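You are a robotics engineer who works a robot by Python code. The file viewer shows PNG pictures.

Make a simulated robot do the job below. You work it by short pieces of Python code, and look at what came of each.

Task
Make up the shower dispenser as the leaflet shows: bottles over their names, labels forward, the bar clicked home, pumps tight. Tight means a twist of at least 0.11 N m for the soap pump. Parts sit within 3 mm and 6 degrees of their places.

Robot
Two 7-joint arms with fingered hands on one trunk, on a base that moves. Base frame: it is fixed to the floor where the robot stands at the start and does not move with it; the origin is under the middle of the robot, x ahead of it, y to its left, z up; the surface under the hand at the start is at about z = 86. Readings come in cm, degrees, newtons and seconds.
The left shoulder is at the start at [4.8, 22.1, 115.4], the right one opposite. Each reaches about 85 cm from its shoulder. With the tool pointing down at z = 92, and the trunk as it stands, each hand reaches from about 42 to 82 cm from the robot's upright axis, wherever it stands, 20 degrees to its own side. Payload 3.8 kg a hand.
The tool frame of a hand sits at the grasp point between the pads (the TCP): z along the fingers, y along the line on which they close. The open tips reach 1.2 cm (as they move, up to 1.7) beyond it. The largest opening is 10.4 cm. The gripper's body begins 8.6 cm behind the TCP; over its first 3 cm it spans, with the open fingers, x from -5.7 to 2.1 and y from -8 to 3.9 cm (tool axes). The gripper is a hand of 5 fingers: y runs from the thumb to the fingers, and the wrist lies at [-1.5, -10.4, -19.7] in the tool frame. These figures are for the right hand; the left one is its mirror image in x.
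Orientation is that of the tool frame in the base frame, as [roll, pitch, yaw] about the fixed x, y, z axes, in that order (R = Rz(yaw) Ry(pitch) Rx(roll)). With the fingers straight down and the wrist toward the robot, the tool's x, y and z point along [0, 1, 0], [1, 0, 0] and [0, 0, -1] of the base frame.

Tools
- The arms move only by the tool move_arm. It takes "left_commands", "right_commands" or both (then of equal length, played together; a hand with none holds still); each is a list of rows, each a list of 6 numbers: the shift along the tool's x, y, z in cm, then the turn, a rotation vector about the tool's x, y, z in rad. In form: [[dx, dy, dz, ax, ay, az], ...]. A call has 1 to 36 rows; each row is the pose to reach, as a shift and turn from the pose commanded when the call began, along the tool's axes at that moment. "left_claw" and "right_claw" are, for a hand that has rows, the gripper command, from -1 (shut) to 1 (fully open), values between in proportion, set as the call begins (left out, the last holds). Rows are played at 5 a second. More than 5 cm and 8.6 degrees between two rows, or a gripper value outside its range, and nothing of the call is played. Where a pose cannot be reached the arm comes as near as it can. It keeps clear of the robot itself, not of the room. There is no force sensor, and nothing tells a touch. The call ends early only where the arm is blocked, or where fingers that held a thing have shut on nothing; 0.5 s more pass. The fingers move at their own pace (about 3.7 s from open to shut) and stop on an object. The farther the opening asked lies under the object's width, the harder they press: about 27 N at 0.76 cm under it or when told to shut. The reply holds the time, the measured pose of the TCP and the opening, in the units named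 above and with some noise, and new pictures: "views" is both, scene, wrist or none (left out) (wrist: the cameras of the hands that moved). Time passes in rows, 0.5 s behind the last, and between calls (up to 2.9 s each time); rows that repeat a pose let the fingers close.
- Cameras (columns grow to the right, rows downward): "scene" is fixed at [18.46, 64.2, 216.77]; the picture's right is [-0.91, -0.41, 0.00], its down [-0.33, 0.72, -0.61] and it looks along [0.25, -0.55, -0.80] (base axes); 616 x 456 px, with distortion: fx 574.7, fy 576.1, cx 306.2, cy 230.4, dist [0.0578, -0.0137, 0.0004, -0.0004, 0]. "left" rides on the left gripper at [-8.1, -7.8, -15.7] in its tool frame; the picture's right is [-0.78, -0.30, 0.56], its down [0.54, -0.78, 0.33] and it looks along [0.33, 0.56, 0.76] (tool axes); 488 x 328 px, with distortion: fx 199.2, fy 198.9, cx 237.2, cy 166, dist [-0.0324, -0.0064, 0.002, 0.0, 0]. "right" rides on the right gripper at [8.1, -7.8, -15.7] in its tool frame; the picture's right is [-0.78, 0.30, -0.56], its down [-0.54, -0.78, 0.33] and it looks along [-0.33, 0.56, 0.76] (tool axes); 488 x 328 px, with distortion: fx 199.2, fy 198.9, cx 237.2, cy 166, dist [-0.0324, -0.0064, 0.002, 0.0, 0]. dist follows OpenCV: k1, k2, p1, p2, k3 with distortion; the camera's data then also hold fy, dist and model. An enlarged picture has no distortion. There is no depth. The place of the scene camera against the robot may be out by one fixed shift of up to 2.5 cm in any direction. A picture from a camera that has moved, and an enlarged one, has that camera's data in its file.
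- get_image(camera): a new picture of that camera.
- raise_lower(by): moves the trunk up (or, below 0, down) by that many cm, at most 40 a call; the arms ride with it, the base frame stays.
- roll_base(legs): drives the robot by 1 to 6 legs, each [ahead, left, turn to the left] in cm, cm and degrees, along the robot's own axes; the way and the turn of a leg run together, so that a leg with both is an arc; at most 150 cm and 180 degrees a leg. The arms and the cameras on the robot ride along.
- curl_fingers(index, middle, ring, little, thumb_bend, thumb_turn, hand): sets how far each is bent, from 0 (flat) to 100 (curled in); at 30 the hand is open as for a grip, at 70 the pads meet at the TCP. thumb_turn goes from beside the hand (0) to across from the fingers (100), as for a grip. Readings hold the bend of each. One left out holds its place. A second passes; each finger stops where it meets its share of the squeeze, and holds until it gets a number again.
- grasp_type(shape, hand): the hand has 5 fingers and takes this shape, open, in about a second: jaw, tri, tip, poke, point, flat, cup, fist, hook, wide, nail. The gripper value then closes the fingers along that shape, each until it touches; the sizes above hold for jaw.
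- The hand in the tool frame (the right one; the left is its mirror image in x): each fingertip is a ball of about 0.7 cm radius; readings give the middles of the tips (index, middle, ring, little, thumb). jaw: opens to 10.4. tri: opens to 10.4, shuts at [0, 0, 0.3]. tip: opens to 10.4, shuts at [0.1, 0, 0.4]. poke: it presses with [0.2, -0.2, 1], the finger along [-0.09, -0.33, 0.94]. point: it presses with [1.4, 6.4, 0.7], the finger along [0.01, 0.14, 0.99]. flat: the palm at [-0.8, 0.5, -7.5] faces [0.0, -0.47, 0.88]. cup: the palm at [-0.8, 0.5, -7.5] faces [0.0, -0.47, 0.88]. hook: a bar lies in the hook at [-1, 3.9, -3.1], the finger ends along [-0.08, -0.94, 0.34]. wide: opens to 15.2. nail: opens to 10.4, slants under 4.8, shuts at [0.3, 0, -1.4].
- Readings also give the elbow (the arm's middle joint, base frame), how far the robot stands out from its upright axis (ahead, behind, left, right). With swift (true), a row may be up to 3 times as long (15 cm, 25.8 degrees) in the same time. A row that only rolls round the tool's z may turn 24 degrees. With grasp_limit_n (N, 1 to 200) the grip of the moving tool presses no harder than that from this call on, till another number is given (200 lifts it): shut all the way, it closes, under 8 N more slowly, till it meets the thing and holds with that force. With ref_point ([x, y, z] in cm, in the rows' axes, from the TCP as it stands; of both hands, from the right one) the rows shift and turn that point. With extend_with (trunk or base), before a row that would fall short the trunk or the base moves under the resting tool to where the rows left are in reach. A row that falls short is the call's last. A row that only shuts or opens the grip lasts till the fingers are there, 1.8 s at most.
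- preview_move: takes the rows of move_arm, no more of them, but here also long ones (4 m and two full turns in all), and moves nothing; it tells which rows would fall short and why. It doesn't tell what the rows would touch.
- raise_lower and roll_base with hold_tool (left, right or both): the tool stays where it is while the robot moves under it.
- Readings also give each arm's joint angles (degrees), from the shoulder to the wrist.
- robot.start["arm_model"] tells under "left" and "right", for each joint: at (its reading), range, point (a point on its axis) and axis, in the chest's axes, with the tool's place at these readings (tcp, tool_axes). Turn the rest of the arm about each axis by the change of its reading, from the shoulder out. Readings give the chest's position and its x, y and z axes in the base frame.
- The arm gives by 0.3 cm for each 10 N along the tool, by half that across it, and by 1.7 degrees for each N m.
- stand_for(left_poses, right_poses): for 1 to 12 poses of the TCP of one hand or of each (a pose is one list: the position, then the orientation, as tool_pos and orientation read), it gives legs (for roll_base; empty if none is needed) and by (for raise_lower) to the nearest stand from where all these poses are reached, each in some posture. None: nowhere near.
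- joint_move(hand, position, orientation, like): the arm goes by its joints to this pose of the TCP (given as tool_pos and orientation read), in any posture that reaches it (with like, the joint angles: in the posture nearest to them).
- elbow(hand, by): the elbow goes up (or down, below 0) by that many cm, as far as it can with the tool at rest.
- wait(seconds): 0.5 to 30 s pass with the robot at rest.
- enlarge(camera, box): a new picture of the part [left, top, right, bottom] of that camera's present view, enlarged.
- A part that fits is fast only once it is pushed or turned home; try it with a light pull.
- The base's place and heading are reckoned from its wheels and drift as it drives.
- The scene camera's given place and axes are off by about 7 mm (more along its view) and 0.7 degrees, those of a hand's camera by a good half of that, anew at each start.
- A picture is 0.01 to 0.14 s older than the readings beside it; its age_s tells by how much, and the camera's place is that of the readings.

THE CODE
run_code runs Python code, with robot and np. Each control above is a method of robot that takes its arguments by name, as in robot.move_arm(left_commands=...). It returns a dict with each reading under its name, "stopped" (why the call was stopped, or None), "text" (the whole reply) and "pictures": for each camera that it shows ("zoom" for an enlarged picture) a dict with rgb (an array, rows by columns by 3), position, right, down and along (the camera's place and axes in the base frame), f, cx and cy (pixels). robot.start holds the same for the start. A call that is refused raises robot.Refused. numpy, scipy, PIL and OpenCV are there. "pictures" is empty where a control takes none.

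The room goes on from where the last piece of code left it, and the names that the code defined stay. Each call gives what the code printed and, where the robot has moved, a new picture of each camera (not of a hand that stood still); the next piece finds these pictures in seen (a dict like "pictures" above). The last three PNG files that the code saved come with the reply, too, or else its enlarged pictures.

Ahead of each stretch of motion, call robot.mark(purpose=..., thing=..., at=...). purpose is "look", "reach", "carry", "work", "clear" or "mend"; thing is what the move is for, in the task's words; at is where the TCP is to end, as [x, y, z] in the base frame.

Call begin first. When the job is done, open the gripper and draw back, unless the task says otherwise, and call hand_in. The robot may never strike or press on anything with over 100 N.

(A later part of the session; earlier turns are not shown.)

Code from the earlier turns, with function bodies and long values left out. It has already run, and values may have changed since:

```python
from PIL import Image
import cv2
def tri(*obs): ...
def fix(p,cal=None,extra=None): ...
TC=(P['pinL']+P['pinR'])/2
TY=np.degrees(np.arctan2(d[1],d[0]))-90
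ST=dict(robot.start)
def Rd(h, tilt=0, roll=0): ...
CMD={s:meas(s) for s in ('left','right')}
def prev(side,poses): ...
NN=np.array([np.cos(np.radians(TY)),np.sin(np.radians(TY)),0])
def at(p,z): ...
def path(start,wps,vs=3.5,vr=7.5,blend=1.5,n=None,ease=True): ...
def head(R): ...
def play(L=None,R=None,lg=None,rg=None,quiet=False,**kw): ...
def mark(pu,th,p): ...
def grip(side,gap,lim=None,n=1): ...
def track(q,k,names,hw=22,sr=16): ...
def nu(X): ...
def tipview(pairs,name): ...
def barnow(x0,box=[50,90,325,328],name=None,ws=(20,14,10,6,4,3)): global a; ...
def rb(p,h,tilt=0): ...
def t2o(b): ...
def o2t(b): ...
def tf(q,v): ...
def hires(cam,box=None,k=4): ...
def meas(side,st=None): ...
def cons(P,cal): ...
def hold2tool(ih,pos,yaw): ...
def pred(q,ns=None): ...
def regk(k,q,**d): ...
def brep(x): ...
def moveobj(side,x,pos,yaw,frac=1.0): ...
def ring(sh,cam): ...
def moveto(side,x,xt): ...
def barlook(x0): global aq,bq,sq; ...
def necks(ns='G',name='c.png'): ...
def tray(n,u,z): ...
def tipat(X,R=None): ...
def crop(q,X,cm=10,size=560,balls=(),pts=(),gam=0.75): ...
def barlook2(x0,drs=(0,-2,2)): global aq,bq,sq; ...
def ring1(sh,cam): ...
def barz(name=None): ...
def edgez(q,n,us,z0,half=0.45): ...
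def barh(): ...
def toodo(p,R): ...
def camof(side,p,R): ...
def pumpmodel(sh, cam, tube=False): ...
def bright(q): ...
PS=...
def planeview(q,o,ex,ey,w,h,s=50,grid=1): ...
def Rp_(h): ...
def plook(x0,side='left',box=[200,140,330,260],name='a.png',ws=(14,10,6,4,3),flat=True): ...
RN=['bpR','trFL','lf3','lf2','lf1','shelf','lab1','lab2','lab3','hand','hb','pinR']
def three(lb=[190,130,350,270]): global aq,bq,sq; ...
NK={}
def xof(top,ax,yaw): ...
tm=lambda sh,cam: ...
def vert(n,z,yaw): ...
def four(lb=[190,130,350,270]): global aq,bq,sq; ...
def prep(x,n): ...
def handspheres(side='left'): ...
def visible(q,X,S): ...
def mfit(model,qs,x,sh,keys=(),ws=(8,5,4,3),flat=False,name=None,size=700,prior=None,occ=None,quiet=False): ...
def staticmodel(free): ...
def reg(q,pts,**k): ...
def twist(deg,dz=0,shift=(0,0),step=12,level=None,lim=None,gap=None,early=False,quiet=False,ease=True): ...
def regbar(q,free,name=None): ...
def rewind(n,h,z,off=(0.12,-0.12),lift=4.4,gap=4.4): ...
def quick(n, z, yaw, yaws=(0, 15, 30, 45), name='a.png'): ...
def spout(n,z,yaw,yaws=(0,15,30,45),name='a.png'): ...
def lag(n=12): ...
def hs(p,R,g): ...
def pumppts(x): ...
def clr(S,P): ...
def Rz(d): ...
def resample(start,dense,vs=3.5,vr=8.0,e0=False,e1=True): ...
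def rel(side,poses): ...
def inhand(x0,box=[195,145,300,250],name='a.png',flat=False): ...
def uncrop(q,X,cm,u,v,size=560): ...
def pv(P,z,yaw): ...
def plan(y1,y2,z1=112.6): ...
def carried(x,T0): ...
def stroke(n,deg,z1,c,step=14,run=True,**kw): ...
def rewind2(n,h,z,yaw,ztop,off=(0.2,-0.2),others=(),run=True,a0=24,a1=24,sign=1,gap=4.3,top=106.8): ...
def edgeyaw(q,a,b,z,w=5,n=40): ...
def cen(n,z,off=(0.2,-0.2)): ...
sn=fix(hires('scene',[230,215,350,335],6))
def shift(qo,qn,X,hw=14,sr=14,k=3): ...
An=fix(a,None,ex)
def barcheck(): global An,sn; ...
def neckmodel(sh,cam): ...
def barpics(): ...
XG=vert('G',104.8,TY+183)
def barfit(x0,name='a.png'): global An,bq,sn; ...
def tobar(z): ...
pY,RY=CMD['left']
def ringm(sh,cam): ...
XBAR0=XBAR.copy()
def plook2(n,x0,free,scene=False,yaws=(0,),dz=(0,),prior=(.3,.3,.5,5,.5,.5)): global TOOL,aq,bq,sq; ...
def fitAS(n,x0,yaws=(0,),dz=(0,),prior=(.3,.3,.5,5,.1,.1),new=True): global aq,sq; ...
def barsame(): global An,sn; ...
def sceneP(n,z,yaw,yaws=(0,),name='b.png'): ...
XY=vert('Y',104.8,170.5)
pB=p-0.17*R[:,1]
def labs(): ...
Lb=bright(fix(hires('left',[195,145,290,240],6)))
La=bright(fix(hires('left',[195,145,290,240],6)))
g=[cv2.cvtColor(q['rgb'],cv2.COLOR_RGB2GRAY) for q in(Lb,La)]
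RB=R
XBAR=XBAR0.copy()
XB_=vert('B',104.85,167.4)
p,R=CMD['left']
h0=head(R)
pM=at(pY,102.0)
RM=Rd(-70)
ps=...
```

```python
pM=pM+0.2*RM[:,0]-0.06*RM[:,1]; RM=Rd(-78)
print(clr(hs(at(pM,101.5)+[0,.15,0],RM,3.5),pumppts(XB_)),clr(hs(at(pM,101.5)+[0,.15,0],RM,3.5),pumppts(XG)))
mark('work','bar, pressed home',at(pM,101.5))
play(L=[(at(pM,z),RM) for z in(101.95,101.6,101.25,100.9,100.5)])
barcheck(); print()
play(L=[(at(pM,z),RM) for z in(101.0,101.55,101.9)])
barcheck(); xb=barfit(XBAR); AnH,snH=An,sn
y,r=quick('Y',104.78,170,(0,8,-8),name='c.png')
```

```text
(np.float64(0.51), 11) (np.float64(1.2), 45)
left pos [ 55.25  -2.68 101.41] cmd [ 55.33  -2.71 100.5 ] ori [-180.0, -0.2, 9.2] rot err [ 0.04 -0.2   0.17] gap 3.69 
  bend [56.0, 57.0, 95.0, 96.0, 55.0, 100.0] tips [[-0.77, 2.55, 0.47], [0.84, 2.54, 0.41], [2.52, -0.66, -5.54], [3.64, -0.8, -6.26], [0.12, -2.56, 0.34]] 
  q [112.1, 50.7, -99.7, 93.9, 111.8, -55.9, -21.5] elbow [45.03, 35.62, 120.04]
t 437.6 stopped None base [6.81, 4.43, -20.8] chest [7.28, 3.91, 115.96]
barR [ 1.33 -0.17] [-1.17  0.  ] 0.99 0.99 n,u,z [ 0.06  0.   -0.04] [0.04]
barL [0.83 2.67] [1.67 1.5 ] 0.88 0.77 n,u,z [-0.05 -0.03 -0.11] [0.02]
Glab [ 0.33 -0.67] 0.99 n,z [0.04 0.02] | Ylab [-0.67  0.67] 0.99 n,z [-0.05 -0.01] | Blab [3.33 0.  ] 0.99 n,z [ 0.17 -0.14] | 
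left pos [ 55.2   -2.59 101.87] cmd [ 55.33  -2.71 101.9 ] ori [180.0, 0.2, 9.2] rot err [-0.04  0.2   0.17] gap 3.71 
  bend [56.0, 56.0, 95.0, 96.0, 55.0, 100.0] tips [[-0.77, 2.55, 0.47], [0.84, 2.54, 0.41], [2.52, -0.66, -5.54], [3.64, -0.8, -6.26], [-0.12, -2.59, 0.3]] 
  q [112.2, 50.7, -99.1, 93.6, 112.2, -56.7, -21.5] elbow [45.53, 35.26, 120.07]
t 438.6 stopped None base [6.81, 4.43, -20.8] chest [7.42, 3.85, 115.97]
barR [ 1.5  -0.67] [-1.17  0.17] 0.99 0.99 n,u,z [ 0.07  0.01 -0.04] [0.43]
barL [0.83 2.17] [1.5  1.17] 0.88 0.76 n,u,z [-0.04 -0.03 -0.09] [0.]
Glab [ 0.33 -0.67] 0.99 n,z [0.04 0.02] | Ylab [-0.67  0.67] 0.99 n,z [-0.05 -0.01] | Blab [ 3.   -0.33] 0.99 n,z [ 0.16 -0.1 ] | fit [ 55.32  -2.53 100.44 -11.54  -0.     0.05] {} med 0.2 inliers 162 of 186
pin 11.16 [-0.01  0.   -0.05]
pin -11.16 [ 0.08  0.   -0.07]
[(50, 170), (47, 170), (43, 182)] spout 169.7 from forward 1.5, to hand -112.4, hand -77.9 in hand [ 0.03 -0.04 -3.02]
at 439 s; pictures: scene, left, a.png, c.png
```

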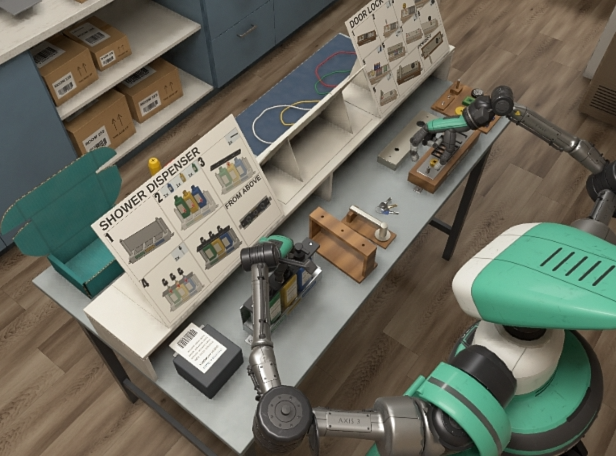

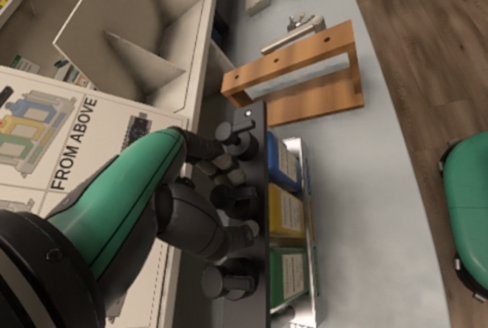

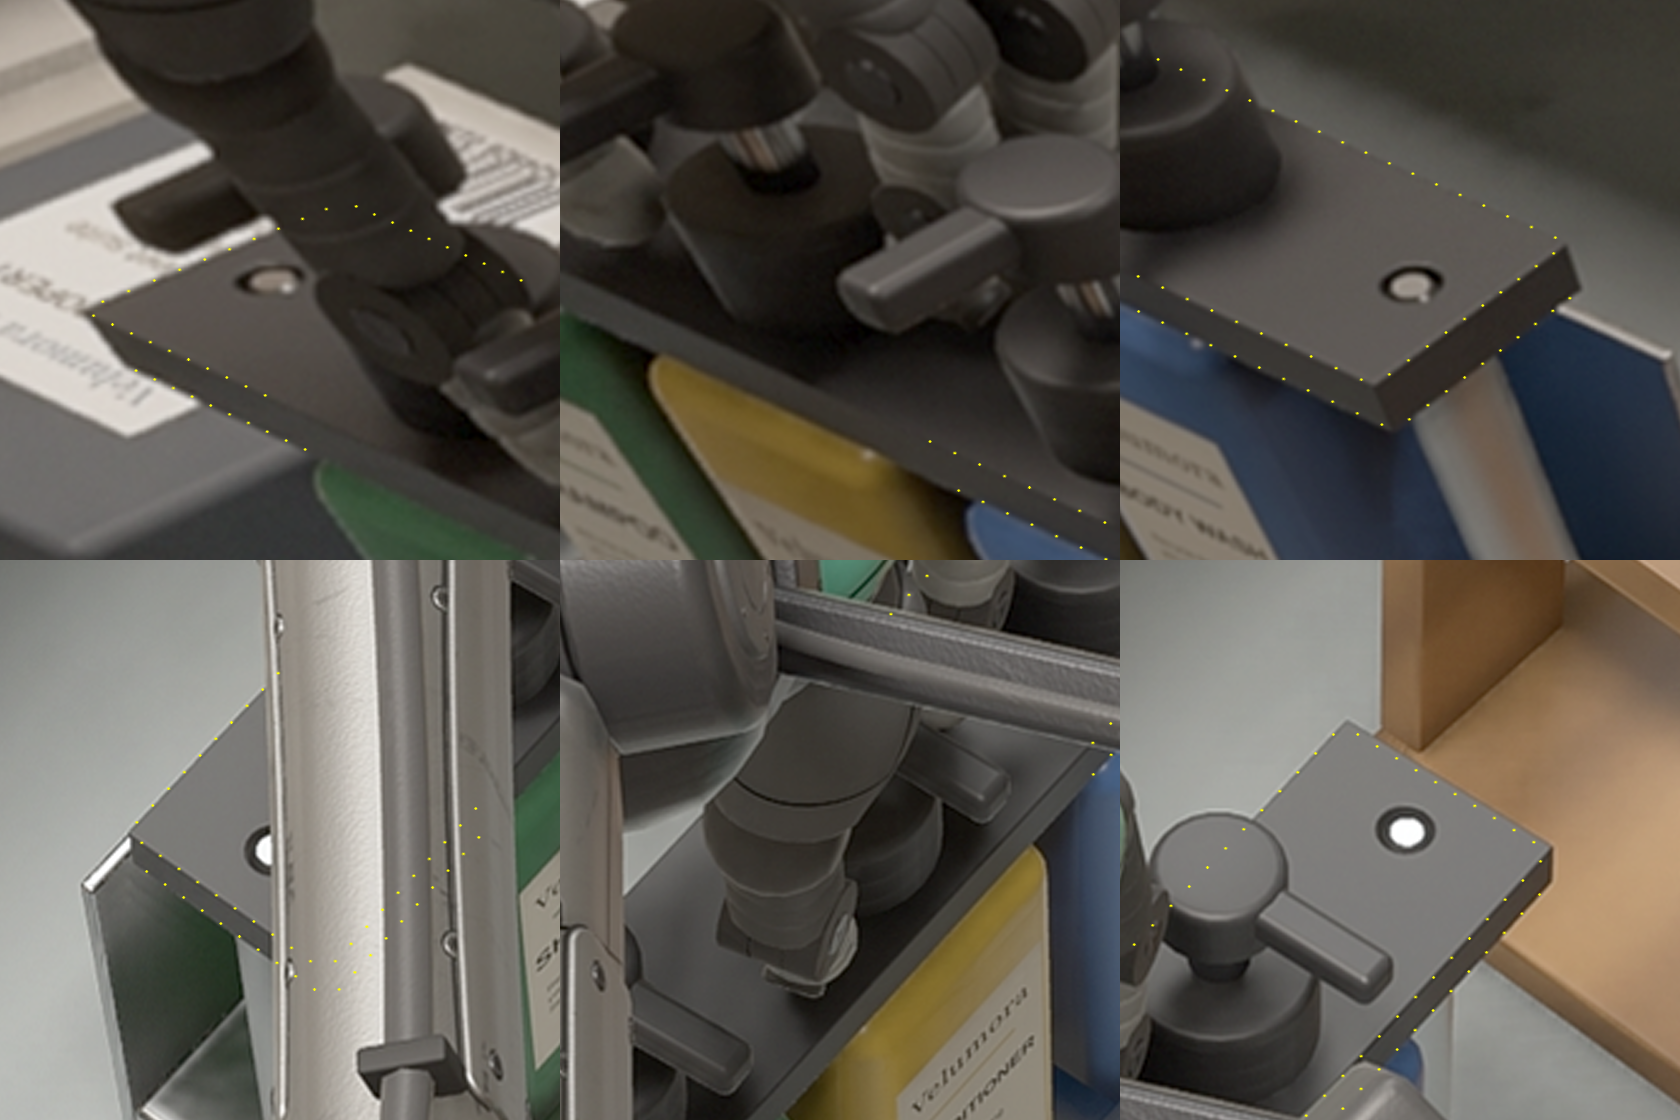

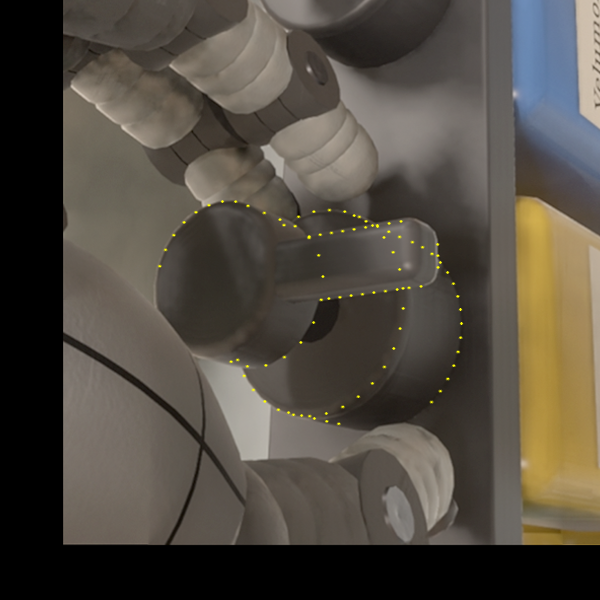

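```python
mark('work','light pull on the bar',at(pM,102.3))
pM=at(pM,101.9)
play(L=[(pM,RM)]*5,lg=0,grasp_limit_n=2.5)
barsame()
Lb=bright(fix(hires('left',[195,145,290,240],6)))
print('gap',ST['left_finger_gap'])
if ST['left_finger_gap']>2.95: grip('left',0,2.5); Lb=bright(fix(hires('left',[195,145,290,240],6)))
play(L=[(pM+[0,0,z],RM) for z in(.1,.2,.3)])
barsame(); labs(); barcheck(); barpics()
La=bright(fix(hires('left',[195,145,290,240],6)))
g=[cv2.cvtColor(q['rgb'],cv2.COLOR_RGB2GRAY) for q in(Lb,La)]; Image.fromarray((255*(np.dstack([g[0],g[1],g[1]])/255.)**.7).astype(np.uint8)).save('b.png')
```

```text
left pos [ 55.22  -2.61 101.83] cmd [ 55.33  -2.71 101.9 ] ori [180.0, 0.2, 9.2] rot err [-0.04  0.2   0.17] gap 2.73 
  bend [61.0, 60.0, 98.0, 99.0, 58.0, 100.0] tips [[-0.79, 1.81, 0.4], [0.92, 2.05, 0.41], [2.54, -0.52, -6.04], [3.76, -0.71, -6.64], [0.01, -2.21, 0.27]] 
  q [112.2, 50.7, -99.1, 93.6, 112.2, -56.6, -21.5] elbow [45.53, 35.26, 120.07]
t 440.4 stopped None base [6.81, 4.43, -20.8] chest [7.44, 3.85, 115.98]
bar px shift: right cam R [0. 0.] 1.0 L [0. 0.] 1.0 | scene R [0. 0.] 1.0 L [ 0.  -0.5] 1.0
gap 2.73
left pos [ 55.27  -2.68 102.03] cmd [ 55.33  -2.71 102.2 ] ori [-179.9, 0.3, 9.1] rot err [0.04 0.31 0.07] gap 2.58 
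  bend [60.0, 60.0, 98.0, 99.0, 59.0, 100.0] tips [[-0.89, 1.93, 0.44], [0.92, 2.05, 0.41], [2.54, -0.52, -6.04], [3.76, -0.71, -6.64], [0.03, -2.27, 0.36]] 
  q [112.3, 50.6, -98.9, 93.5, 112.3, -57.0, -21.5] elbow [45.53, 35.26, 120.07]
t 441.5 stopped None base [6.81, 4.43, -20.8] chest [7.46, 3.84, 115.97]
bar px shift: right cam R [0. 0.] 0.99 L [0. 0.] 1.0 | scene R [0. 0.] 1.0 L [-1.33 -3.17] 1.0
Glab [-0.17  0.  ] [0. 0.] 1.0 1.0 [-0.  0.  0.]
Ylab [-1.17 -0.67] [-0.67  1.5 ] 0.99 0.95 [-0.02  0.07  0.01]
Blab [0. 0.] [0. 0.] 1.0 0.97 [0. 0. 0.]
barR [ 1.33 -0.67] [-1.17  0.  ] 0.99 0.99 n,u,z [ 0.07  0.01 -0.03] [0.25]
barL [0.83 2.  ] [1.5  1.33] 0.88 0.76 n,u,z [-0.04 -0.03 -0.09] [0.03]
Glab [ 0.33 -0.67] 0.99 n,z [0.04 0.02] | Ylab [-2.  0.] 0.98 n,z [-0.09  0.07] | Blab [ 3.   -0.33] 0.99 n,z [ 0.16 -0.1 ] |
at 442 s; pictures: scene, left, a.png, b.png
```

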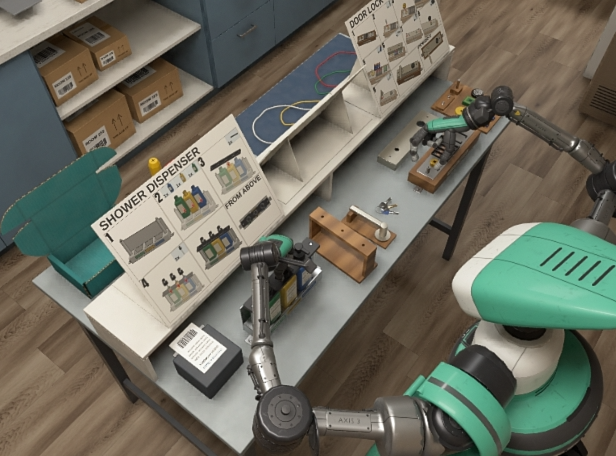

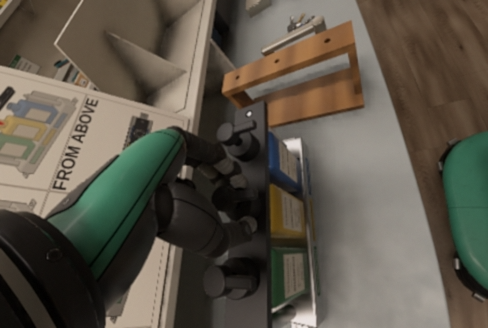

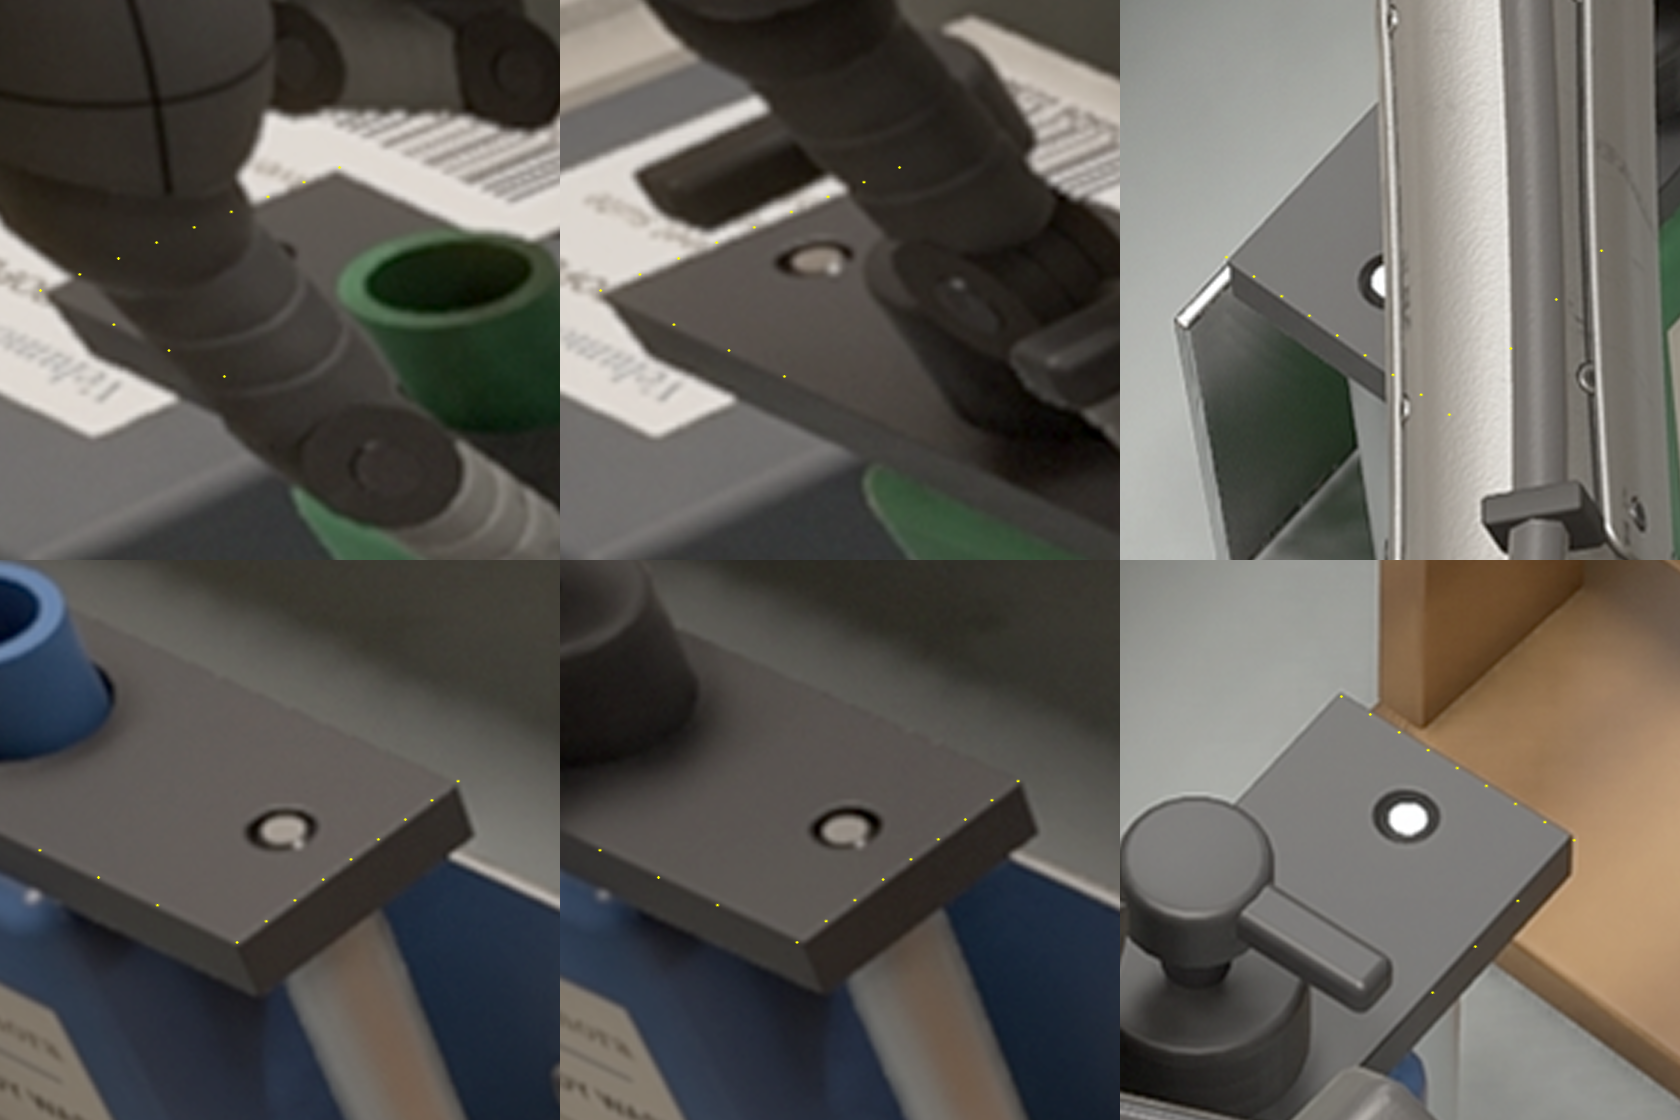

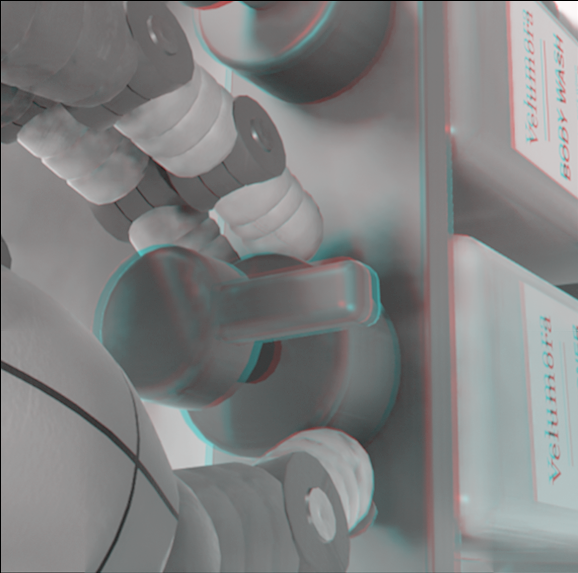

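```python
def handrise(Ar,Sr):
    p,R=meas('left')
    for loc in ([-1.3,3.3,-3.8],[0,2.6,-9],[-1.5,-3.5,-7],[0,-5,-14]):
        X=p+R@np.array(loc); d,J,v=shift(Ar,An,X,hw=16,k=6); d2,J2,v2=shift(Sr,sn,X,hw=20,sr=10,k=6); print(loc,d,d2,v,v2,np.linalg.lstsq(np.vstack([J,J2]),np.concatenate([d,d2]),rcond=None)[0])
handrise(AnH,snH)
X=at(NK['Y'],104.5)-2.5*NN; d,J,v=shift(AnH,An,X,hw=12,k=6); d2,J2,v2=shift(snH,sn,X,hw=12,sr=10,k=6); print('spout',d,d2,v,v2,np.linalg.lstsq(np.vstack([J,J2]),np.concatenate([d,d2]),rcond=None)[0])
```

```text
[-1.3, 3.3, -3.8] [-9.33 -3.17] [-8.33  5.33] 0.88 0.92 [0.01 0.46 0.05]
[0, 2.6, -9] [-2.   -5.67] [-1.17 -3.17] 1.0 0.99 [0.04 0.02 0.19]
[-1.5, -3.5, -7] [ 0.83 -5.  ] [-1.5 -4. ] 0.97 0.94 [ 0.11 -0.04  0.16]
[0, -5, -14] [-3.67 -8.  ] [-2.  -4.5] 0.98 1.0 [0.07 0.01 0.22]
spout [ 6.5  -5.33] [-1.83  2.  ] 0.87 0.96 [ 0.19  0.04 -0.04]
at 442 s; pictures: none, as the robot has not moved
```

```python
play(L=[(pM+[0,0,z],RM) for z in(.3,.3,.37,.43)],lg=0,grasp_limit_n=4.5)
barsame(); labs(); handrise(AnH,snH)
```

```text
left pos [ 55.28  -2.71 102.07] cmd [ 55.33  -2.71 102.33] ori [179.9, 0.3, 9.2] rot err [-0.16  0.27  0.17] gap 2.37 
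  bend [61.0, 60.0, 100.0, 100.0, 60.0, 100.0] tips [[-0.92, 1.74, 0.43], [0.93, 1.97, 0.38], [2.49, -0.52, -6.27], [3.59, -0.6, -6.76], [-0.12, -2.24, 0.29]] 
  q [112.4, 50.6, -98.9, 93.5, 112.2, -57.0, -21.4] elbow [45.53, 35.26, 120.07]
t 442.5 stopped None base [6.81, 4.43, -20.8] chest [7.46, 3.84, 115.98]
bar px shift: right cam R [-0.17  0.  ] 0.99 L [0.17 0.  ] 1.0 | scene R [0. 0.] 1.0 L [-1.17 -4.  ] 1.0
Glab [0. 0.] [0. 0.] 1.0 1.0 [0. 0. 0.]
Ylab [-1.67 -1.33] [-1.83  1.33] 0.99 0.98 [0.01 0.11 0.03]
Blab [-0.17  0.  ] [0. 0.] 1.0 0.96 [-0.    0.    0.01]
[-1.3, 3.3, -3.8] [-11.    -3.83] [-8.5  4. ] 0.87 0.88 [-0.01  0.46  0.12]
[0, 2.6, -9] [-2.17 -7.17] [-1.33 -4.83] 1.0 0.99 [ 0.06 -0.01  0.26]
[-1.5, -3.5, -7] [ 2.17 -6.17] [-1.83 -5.17] 0.95 0.91 [ 0.15 -0.06  0.18]
[0, -5, -14] [ -2.   -11.83] [-1.67 -5.33] 0.98 0.99 [ 0.12 -0.02  0.28]
at 443 s; pictures: scene, 3487_zoom.png, 3488_zoom.png, 3489_zoom.png
```

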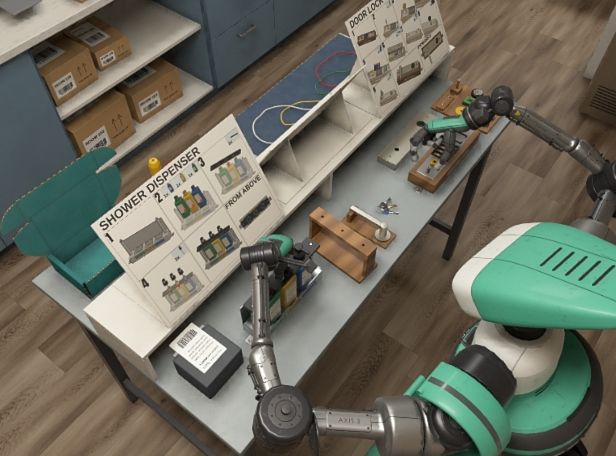

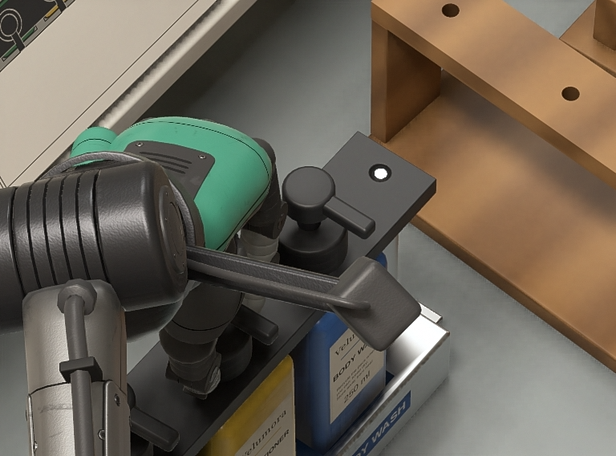

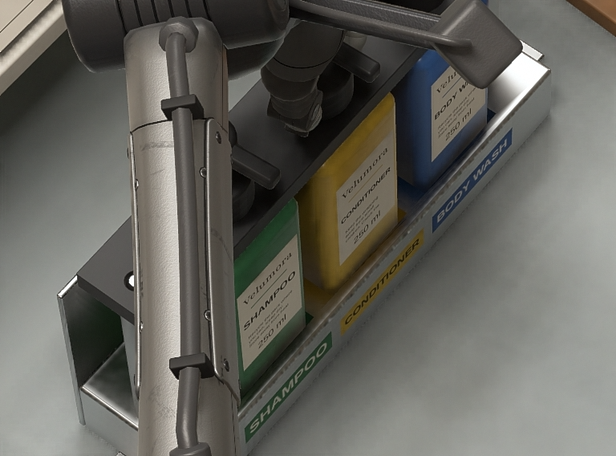

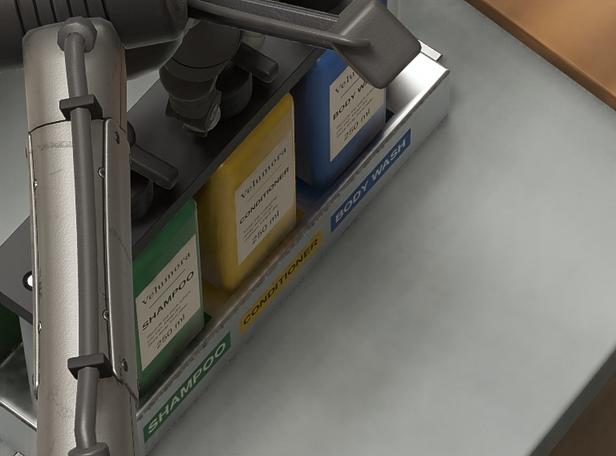

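```python
mark('clear','shower dispenser',np.array([41,8,114.]))
ps=[(pM+[0,0,z],RM) for z in(.2,.12,.15)]+[(at(pM,z),RM) for z in(102.7,104.3,106.3,108.0)]
end=(np.array([41,8,114.]),Rd(-45))
print(prev('left',ps+[end]).split('\n')[0])
play(L=ps,lg=3.6,quiet=True)
assert not ST['stopped']
p,R=CMD['left']
play(L=resample((p,R),path((p,R),[(p+[-1.5,1,3],Rd(-74)),end],n=200,ease=False),vs=2.8),lg=9.0,grasp_limit_n=200)
barsame(); labs(); xb=barfit(XBAR,name='c.png')
S=bright(fix(hires('scene',[230,220,345,350],6))); Image.fromarray(S['rgb']).resize((1150,1300),Image.LANCZOS).save('a.png')
A=bright(fix(hires('right',[30,60,190,175],6))); Image.fromarray(A['rgb']).resize((1440,1020),Image.LANCZOS).save('b.png')
```

```text
every row is in reach
left pos [ 40.75   8.05 113.83] cmd [ 41.   8. 114.] ori [179.7, 0.0, 42.1] rot err [-0.21 -0.21  0.07] gap 9.16 
  bend [35.0, 35.0, 95.0, 96.0, 33.0, 98.0] tips [[-0.93, 5.22, 0.35], [0.77, 5.21, 0.38], [2.44, -0.8, -5.6], [3.67, -0.91, -6.21], [0.0, -5.31, 0.32]] 
  q [137.4, 77.5, -93.4, 132.0, 101.8, -77.8, 31.3] elbow [35.61, 46.46, 121.01]
t 446.6 stopped None base [6.81, 4.43, -20.8] chest [7.39, 3.8, 115.83]
bar px shift: right cam R [-0.17  0.  ] 1.0 L [-0.17  0.  ] 1.0 | scene R [0. 0.] 1.0 L [-7.5 -8. ] 0.38
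Glab [-0.17  0.  ] [0. 0.] 1.0 1.0 [-0.  0.  0.]
Ylab [-1.33  0.17] [0.17 1.  ] 0.99 0.79 [-0.04  0.04  0.01]
Blab [-0.17  0.  ] [-8.17 -0.83] 1.0 0.12 [ 0.23  0.17 -0.08]
fit [ 55.31  -2.53 100.44 -11.52   0.13   0.02] {} med 0.4 inliers 188 of 206
pin 11.16 [-0.02  0.   -0.06]
pin -11.16 [ 0.08  0.   -0.07]
at 447 s; pictures: scene, left, c.png, a.png, b.png
```

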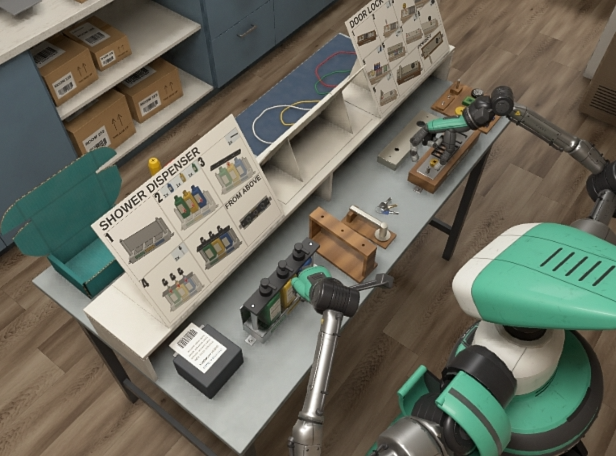

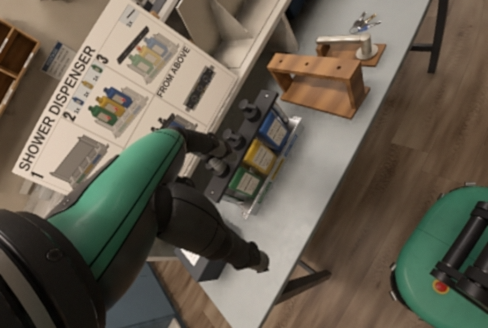

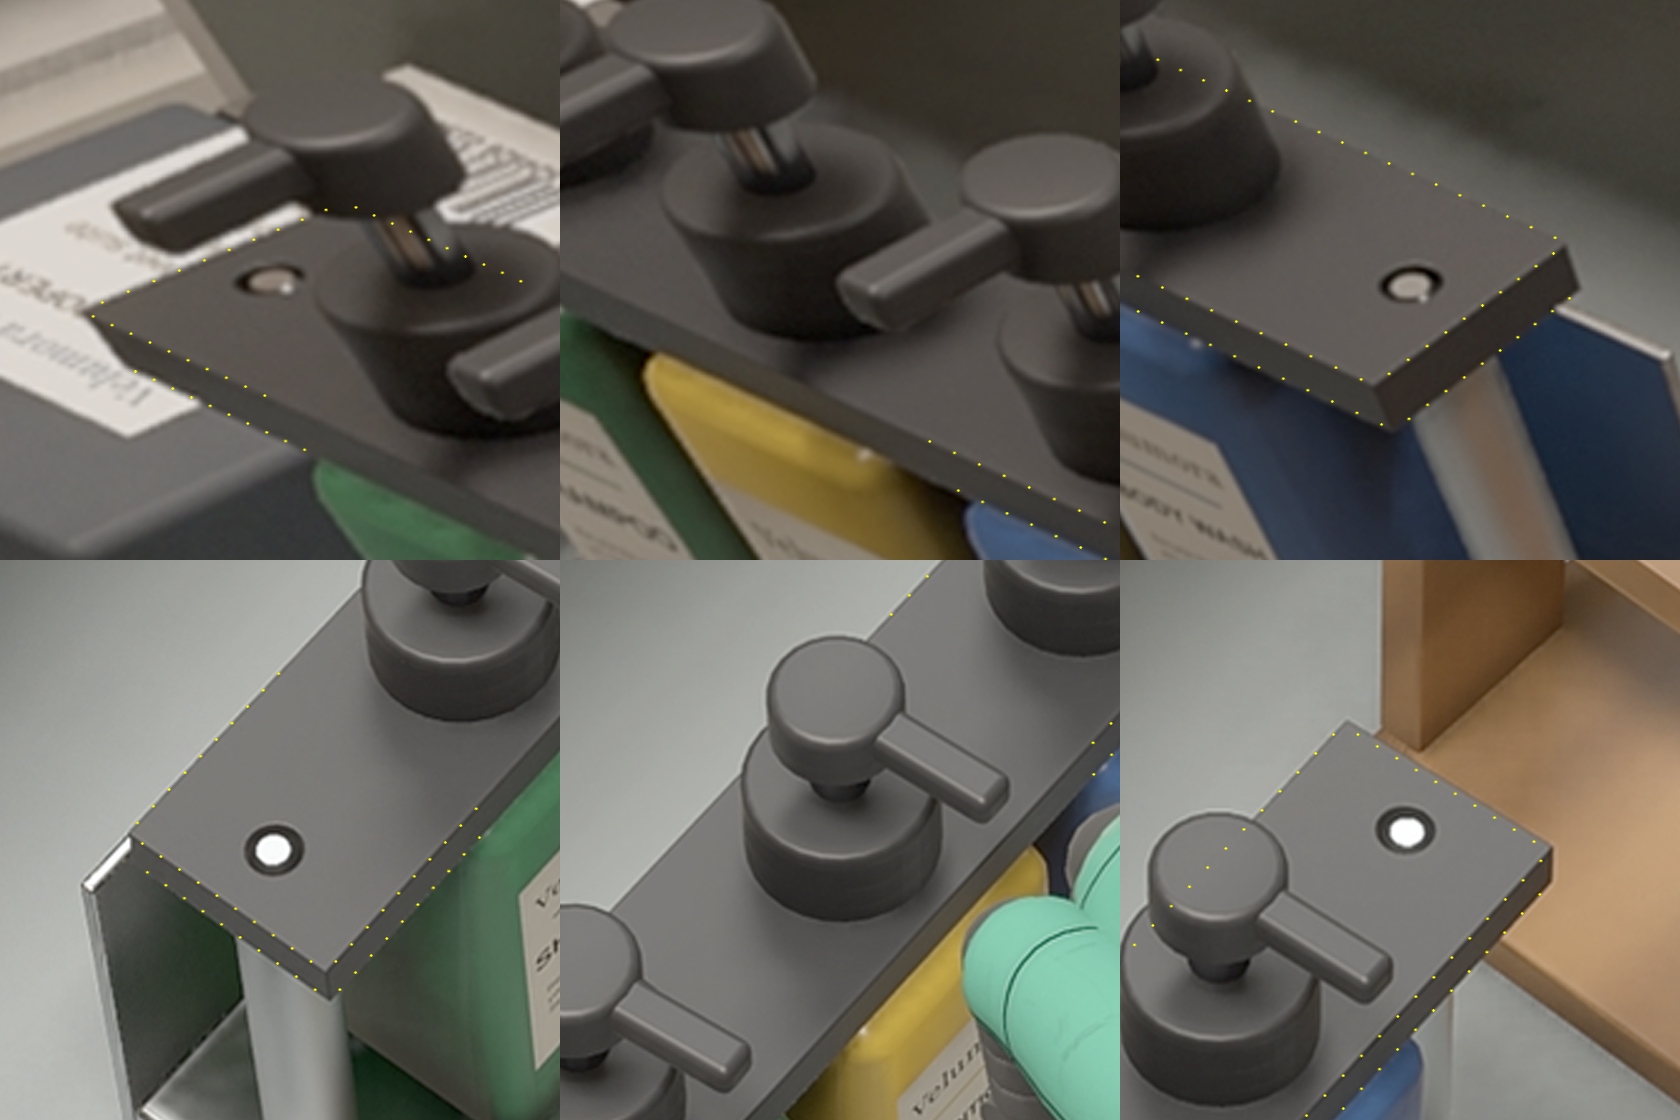

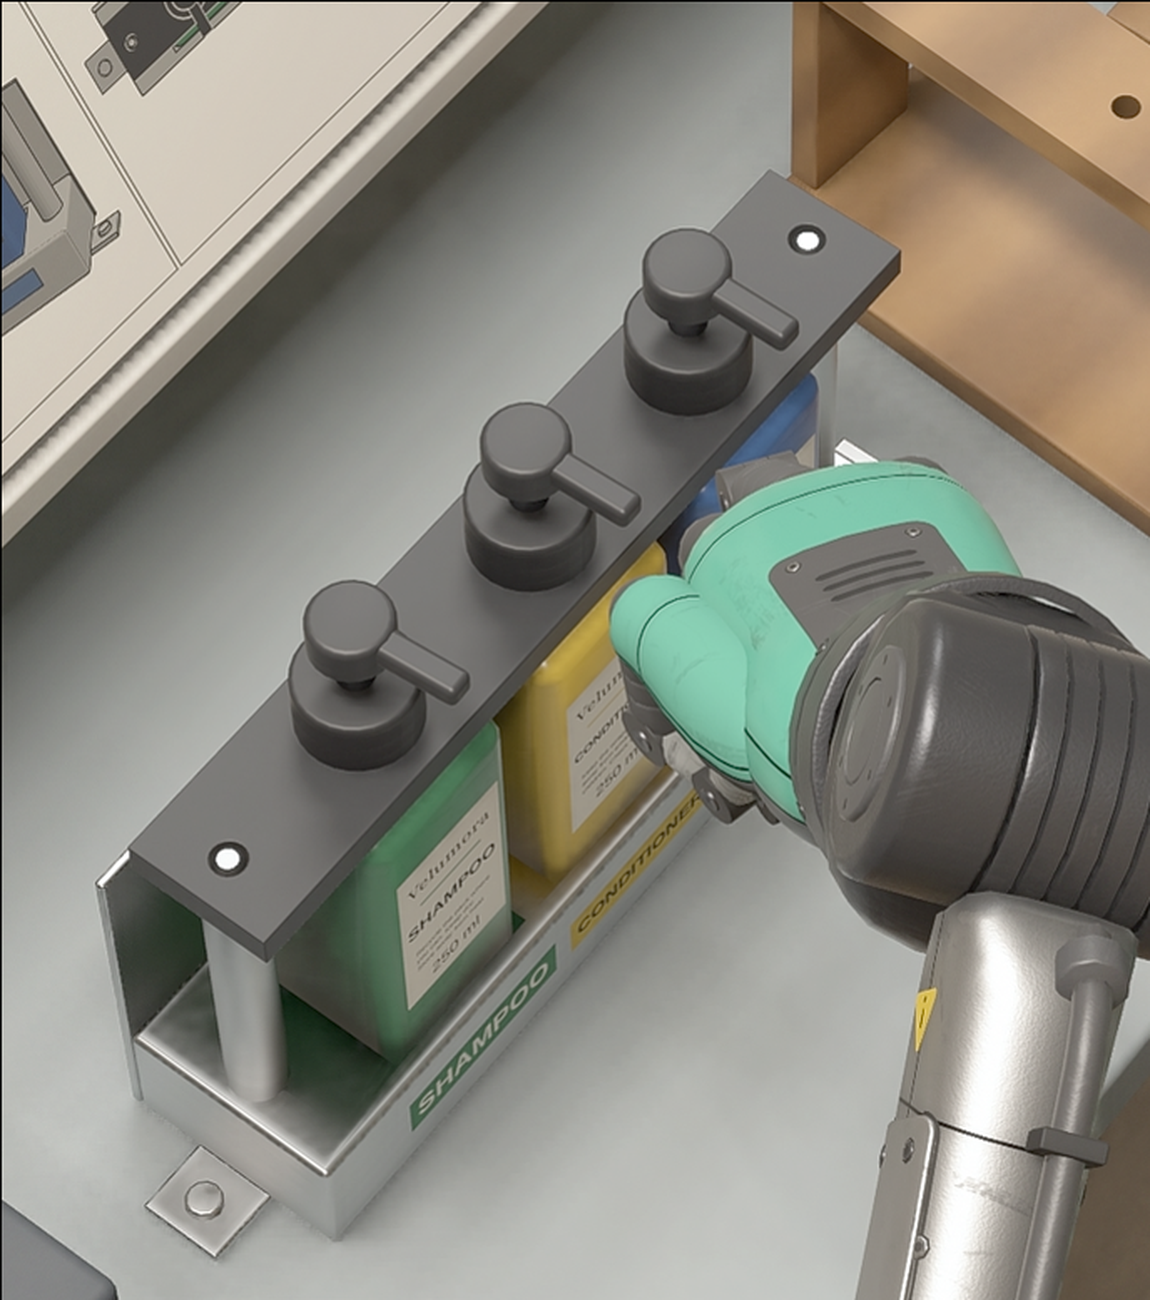

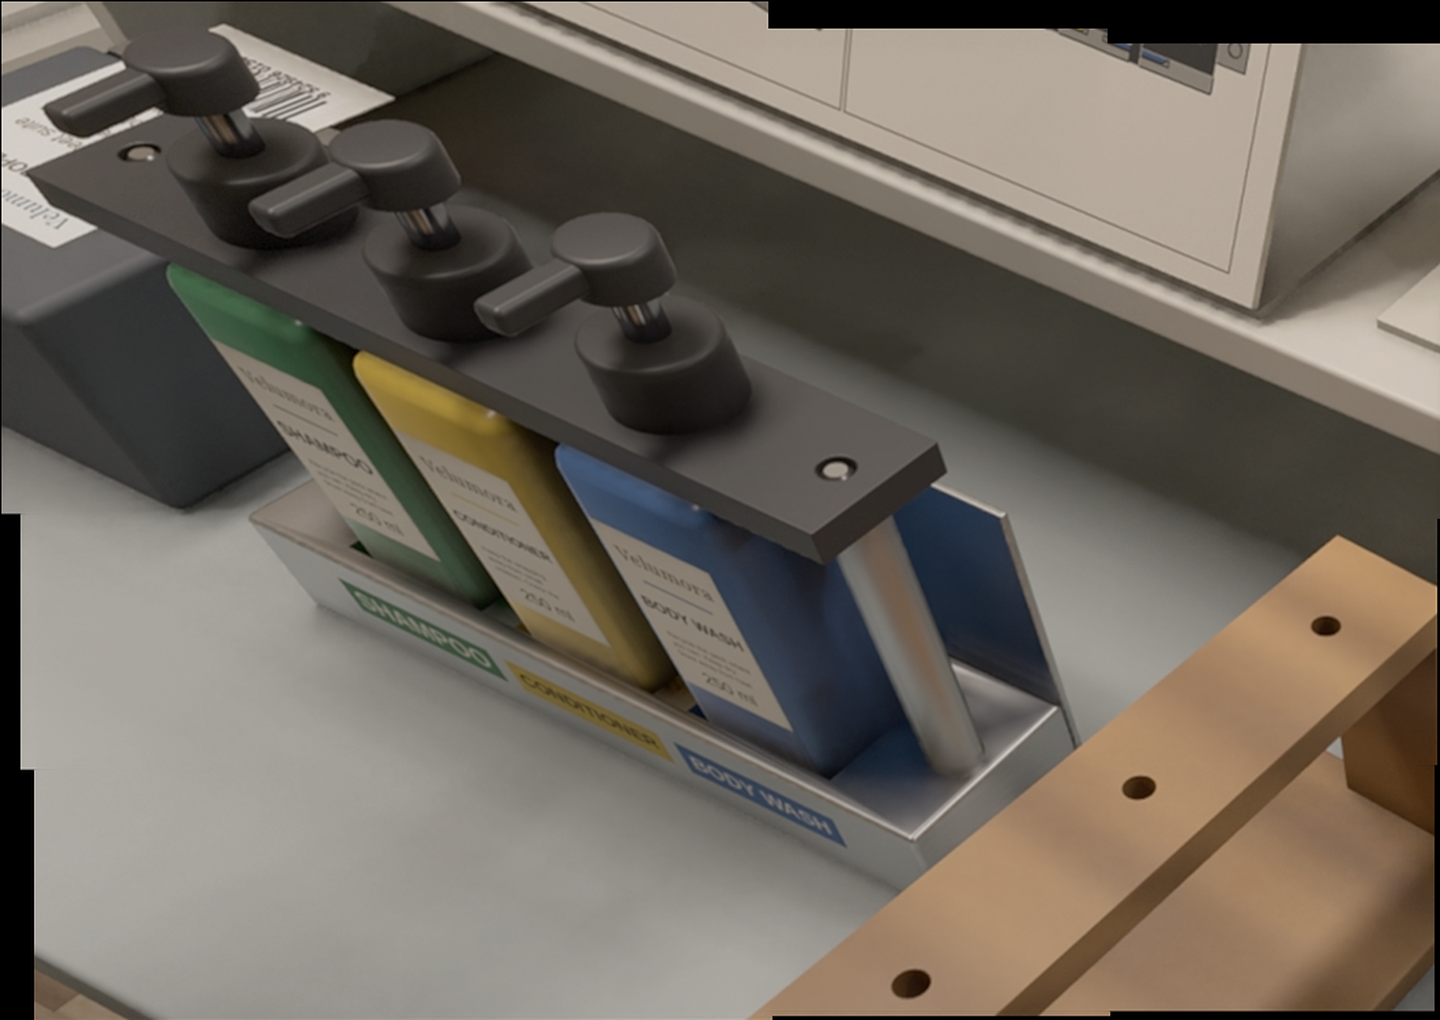

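```python
a=hires('right',[0,0,250,250],4); ex=reg(a,track(a,'R9',RN))['ex']
A=bright(fix(hires('right',[30,50,190,175],6),None,ex))
for n,u in(('G',6.38),('Y',0),('B',-6.38)):
    x,_=mfit(pumpmodel,[A,S],np.array([*tray(0,u,104.8),TY+182,0,0]),PS,ws=(8,5,4,3),prior=np.array([.3,.3,.3,5,.2,.2]),quiet=True)
    print(n,'pump top off its place',nu(x[:3]-tray(0,u,0)),'spout from forward %.1f'%((x[3]-TY)%360-180),'tilt',x[4:])
A2=bright(fix(hires('right',[30,60,190,175],6),None,ex)); kx=A2['rgb'].shape[1]/1440; ky=A2['rgb'].shape[0]/1020; k=S['rgb'].shape[1]/1150; k2=S['rgb'].shape[0]/1300
for nm,e in(('G',((218,343),(315,391))),('Y',((398,426),(532,487))),('B',((598,519),(712,574)))): print(nm,'label yaw',edgeyaw(A2,*(np.array(e)*[kx,ky]),96.6,4))
print('G label, scene',edgeyaw(S,np.array((398,888))*[k,k2],np.array((497,789))*[k,k2],96.6,3))
for nm,pa,ps_ in(('G top-left',(218,343),(398,888)),('G bottom-left',(338,512),(408,1010)),('Y top-left',(398,426),(567,707)),('Y bottom-left',(500,592),(571,834))):
    X,e=tri((A2,pa[0]*kx,pa[1]*ky),(S,ps_[0]*k,ps_[1]*k2)); print(nm,nu(X-at(TC,0)),e)
s=robot.get_image(camera='scene')['pictures']['scene']['rgb']; s0=robot.start['pictures']['scene']['rgb']
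Image.fromarray(np.hstack([s0,s])).resize((1848,684),Image.LANCZOS).save('a.png')
L=bright(fix(hires('left',[190,70,330,230],6))); Image.fromarray(L['rgb']).save('b.png')
```

```text
G pump top off its place [  0.06  -0.09 104.78] spout from forward 3.3 tilt [-0.01 -0.3 ]
Y pump top off its place [ -0.03  -0.06 104.81] spout from forward 0.4 tilt [-0.17 -0.23]
B pump top off its place [  0.07  -0.04 104.82] spout from forward -0.0 tilt [-0.12 -0.51]
G label yaw (np.float64(0.2), np.float64(-1.98), np.float64(7.5), 40)
Y label yaw (np.float64(0.1), np.float64(-2.04), np.float64(0.75), 38)
B label yaw (np.float64(-0.1), np.float64(-1.95), np.float64(-5.6), 40)
G label, scene (np.float64(-0.3), np.float64(-2.12), np.float64(6.4), 30)
G top-left [-2.43  8.09 97.3 ] [0.01, 0.01]
G bottom-left [-2.49  8.23 91.49] [0.03, 0.03]
Y top-left [-2.5   1.77 97.46] [0.03, 0.03]
Y bottom-left [-2.61  1.95 91.62] [0.01, 0.01]
at 447 s; pictures: a.png, b.png
```

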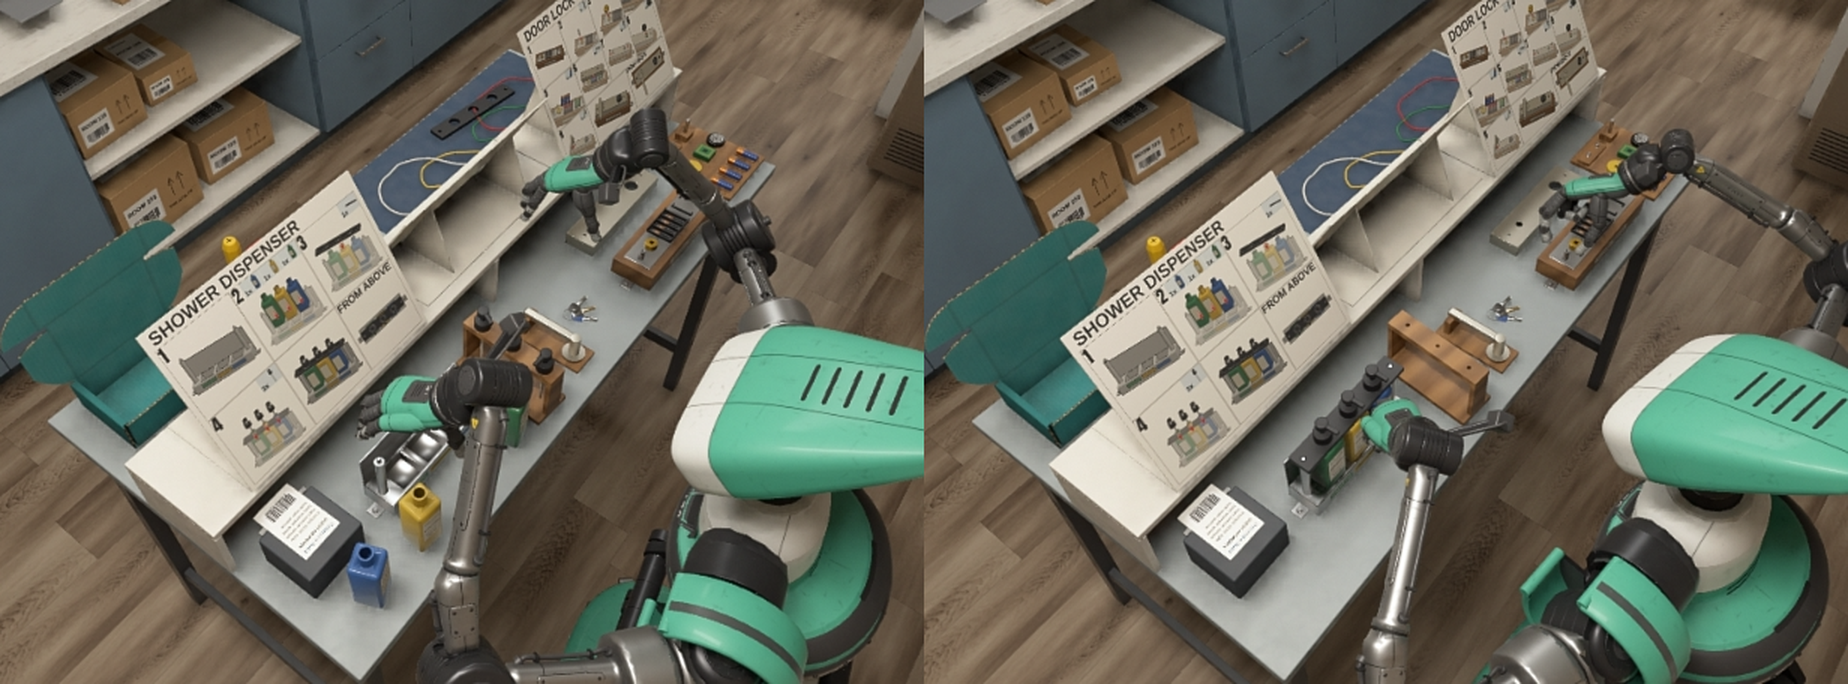

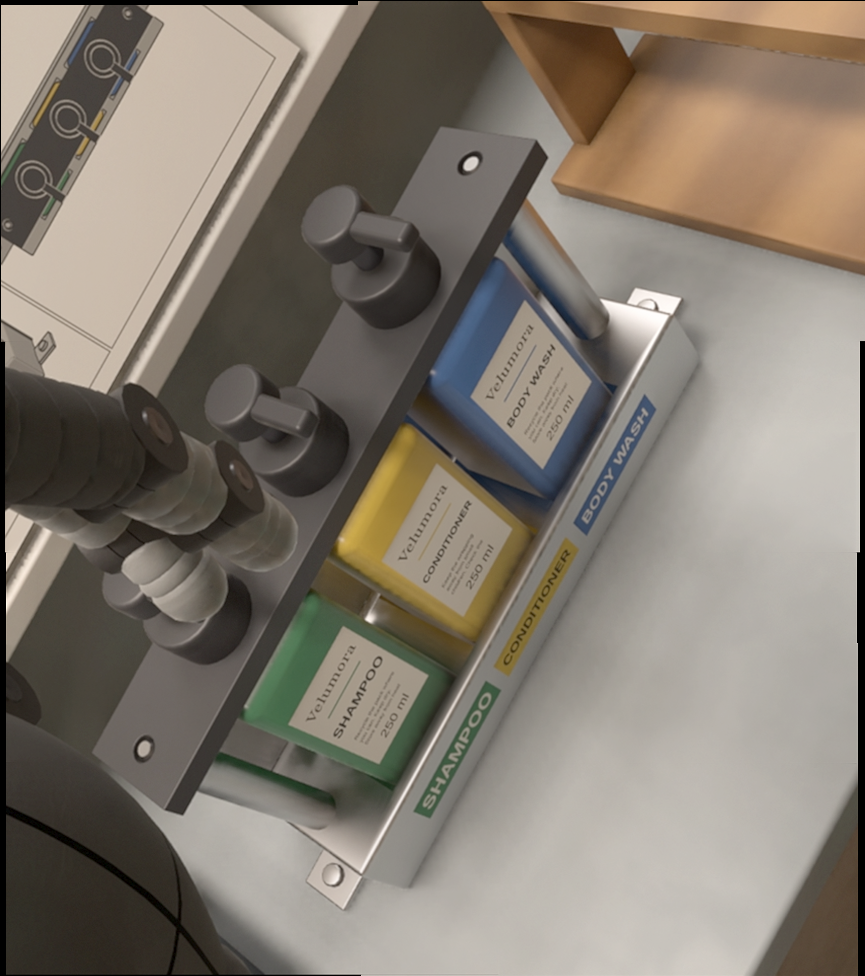

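Request:
hand_in()

```text
Handed in.
```

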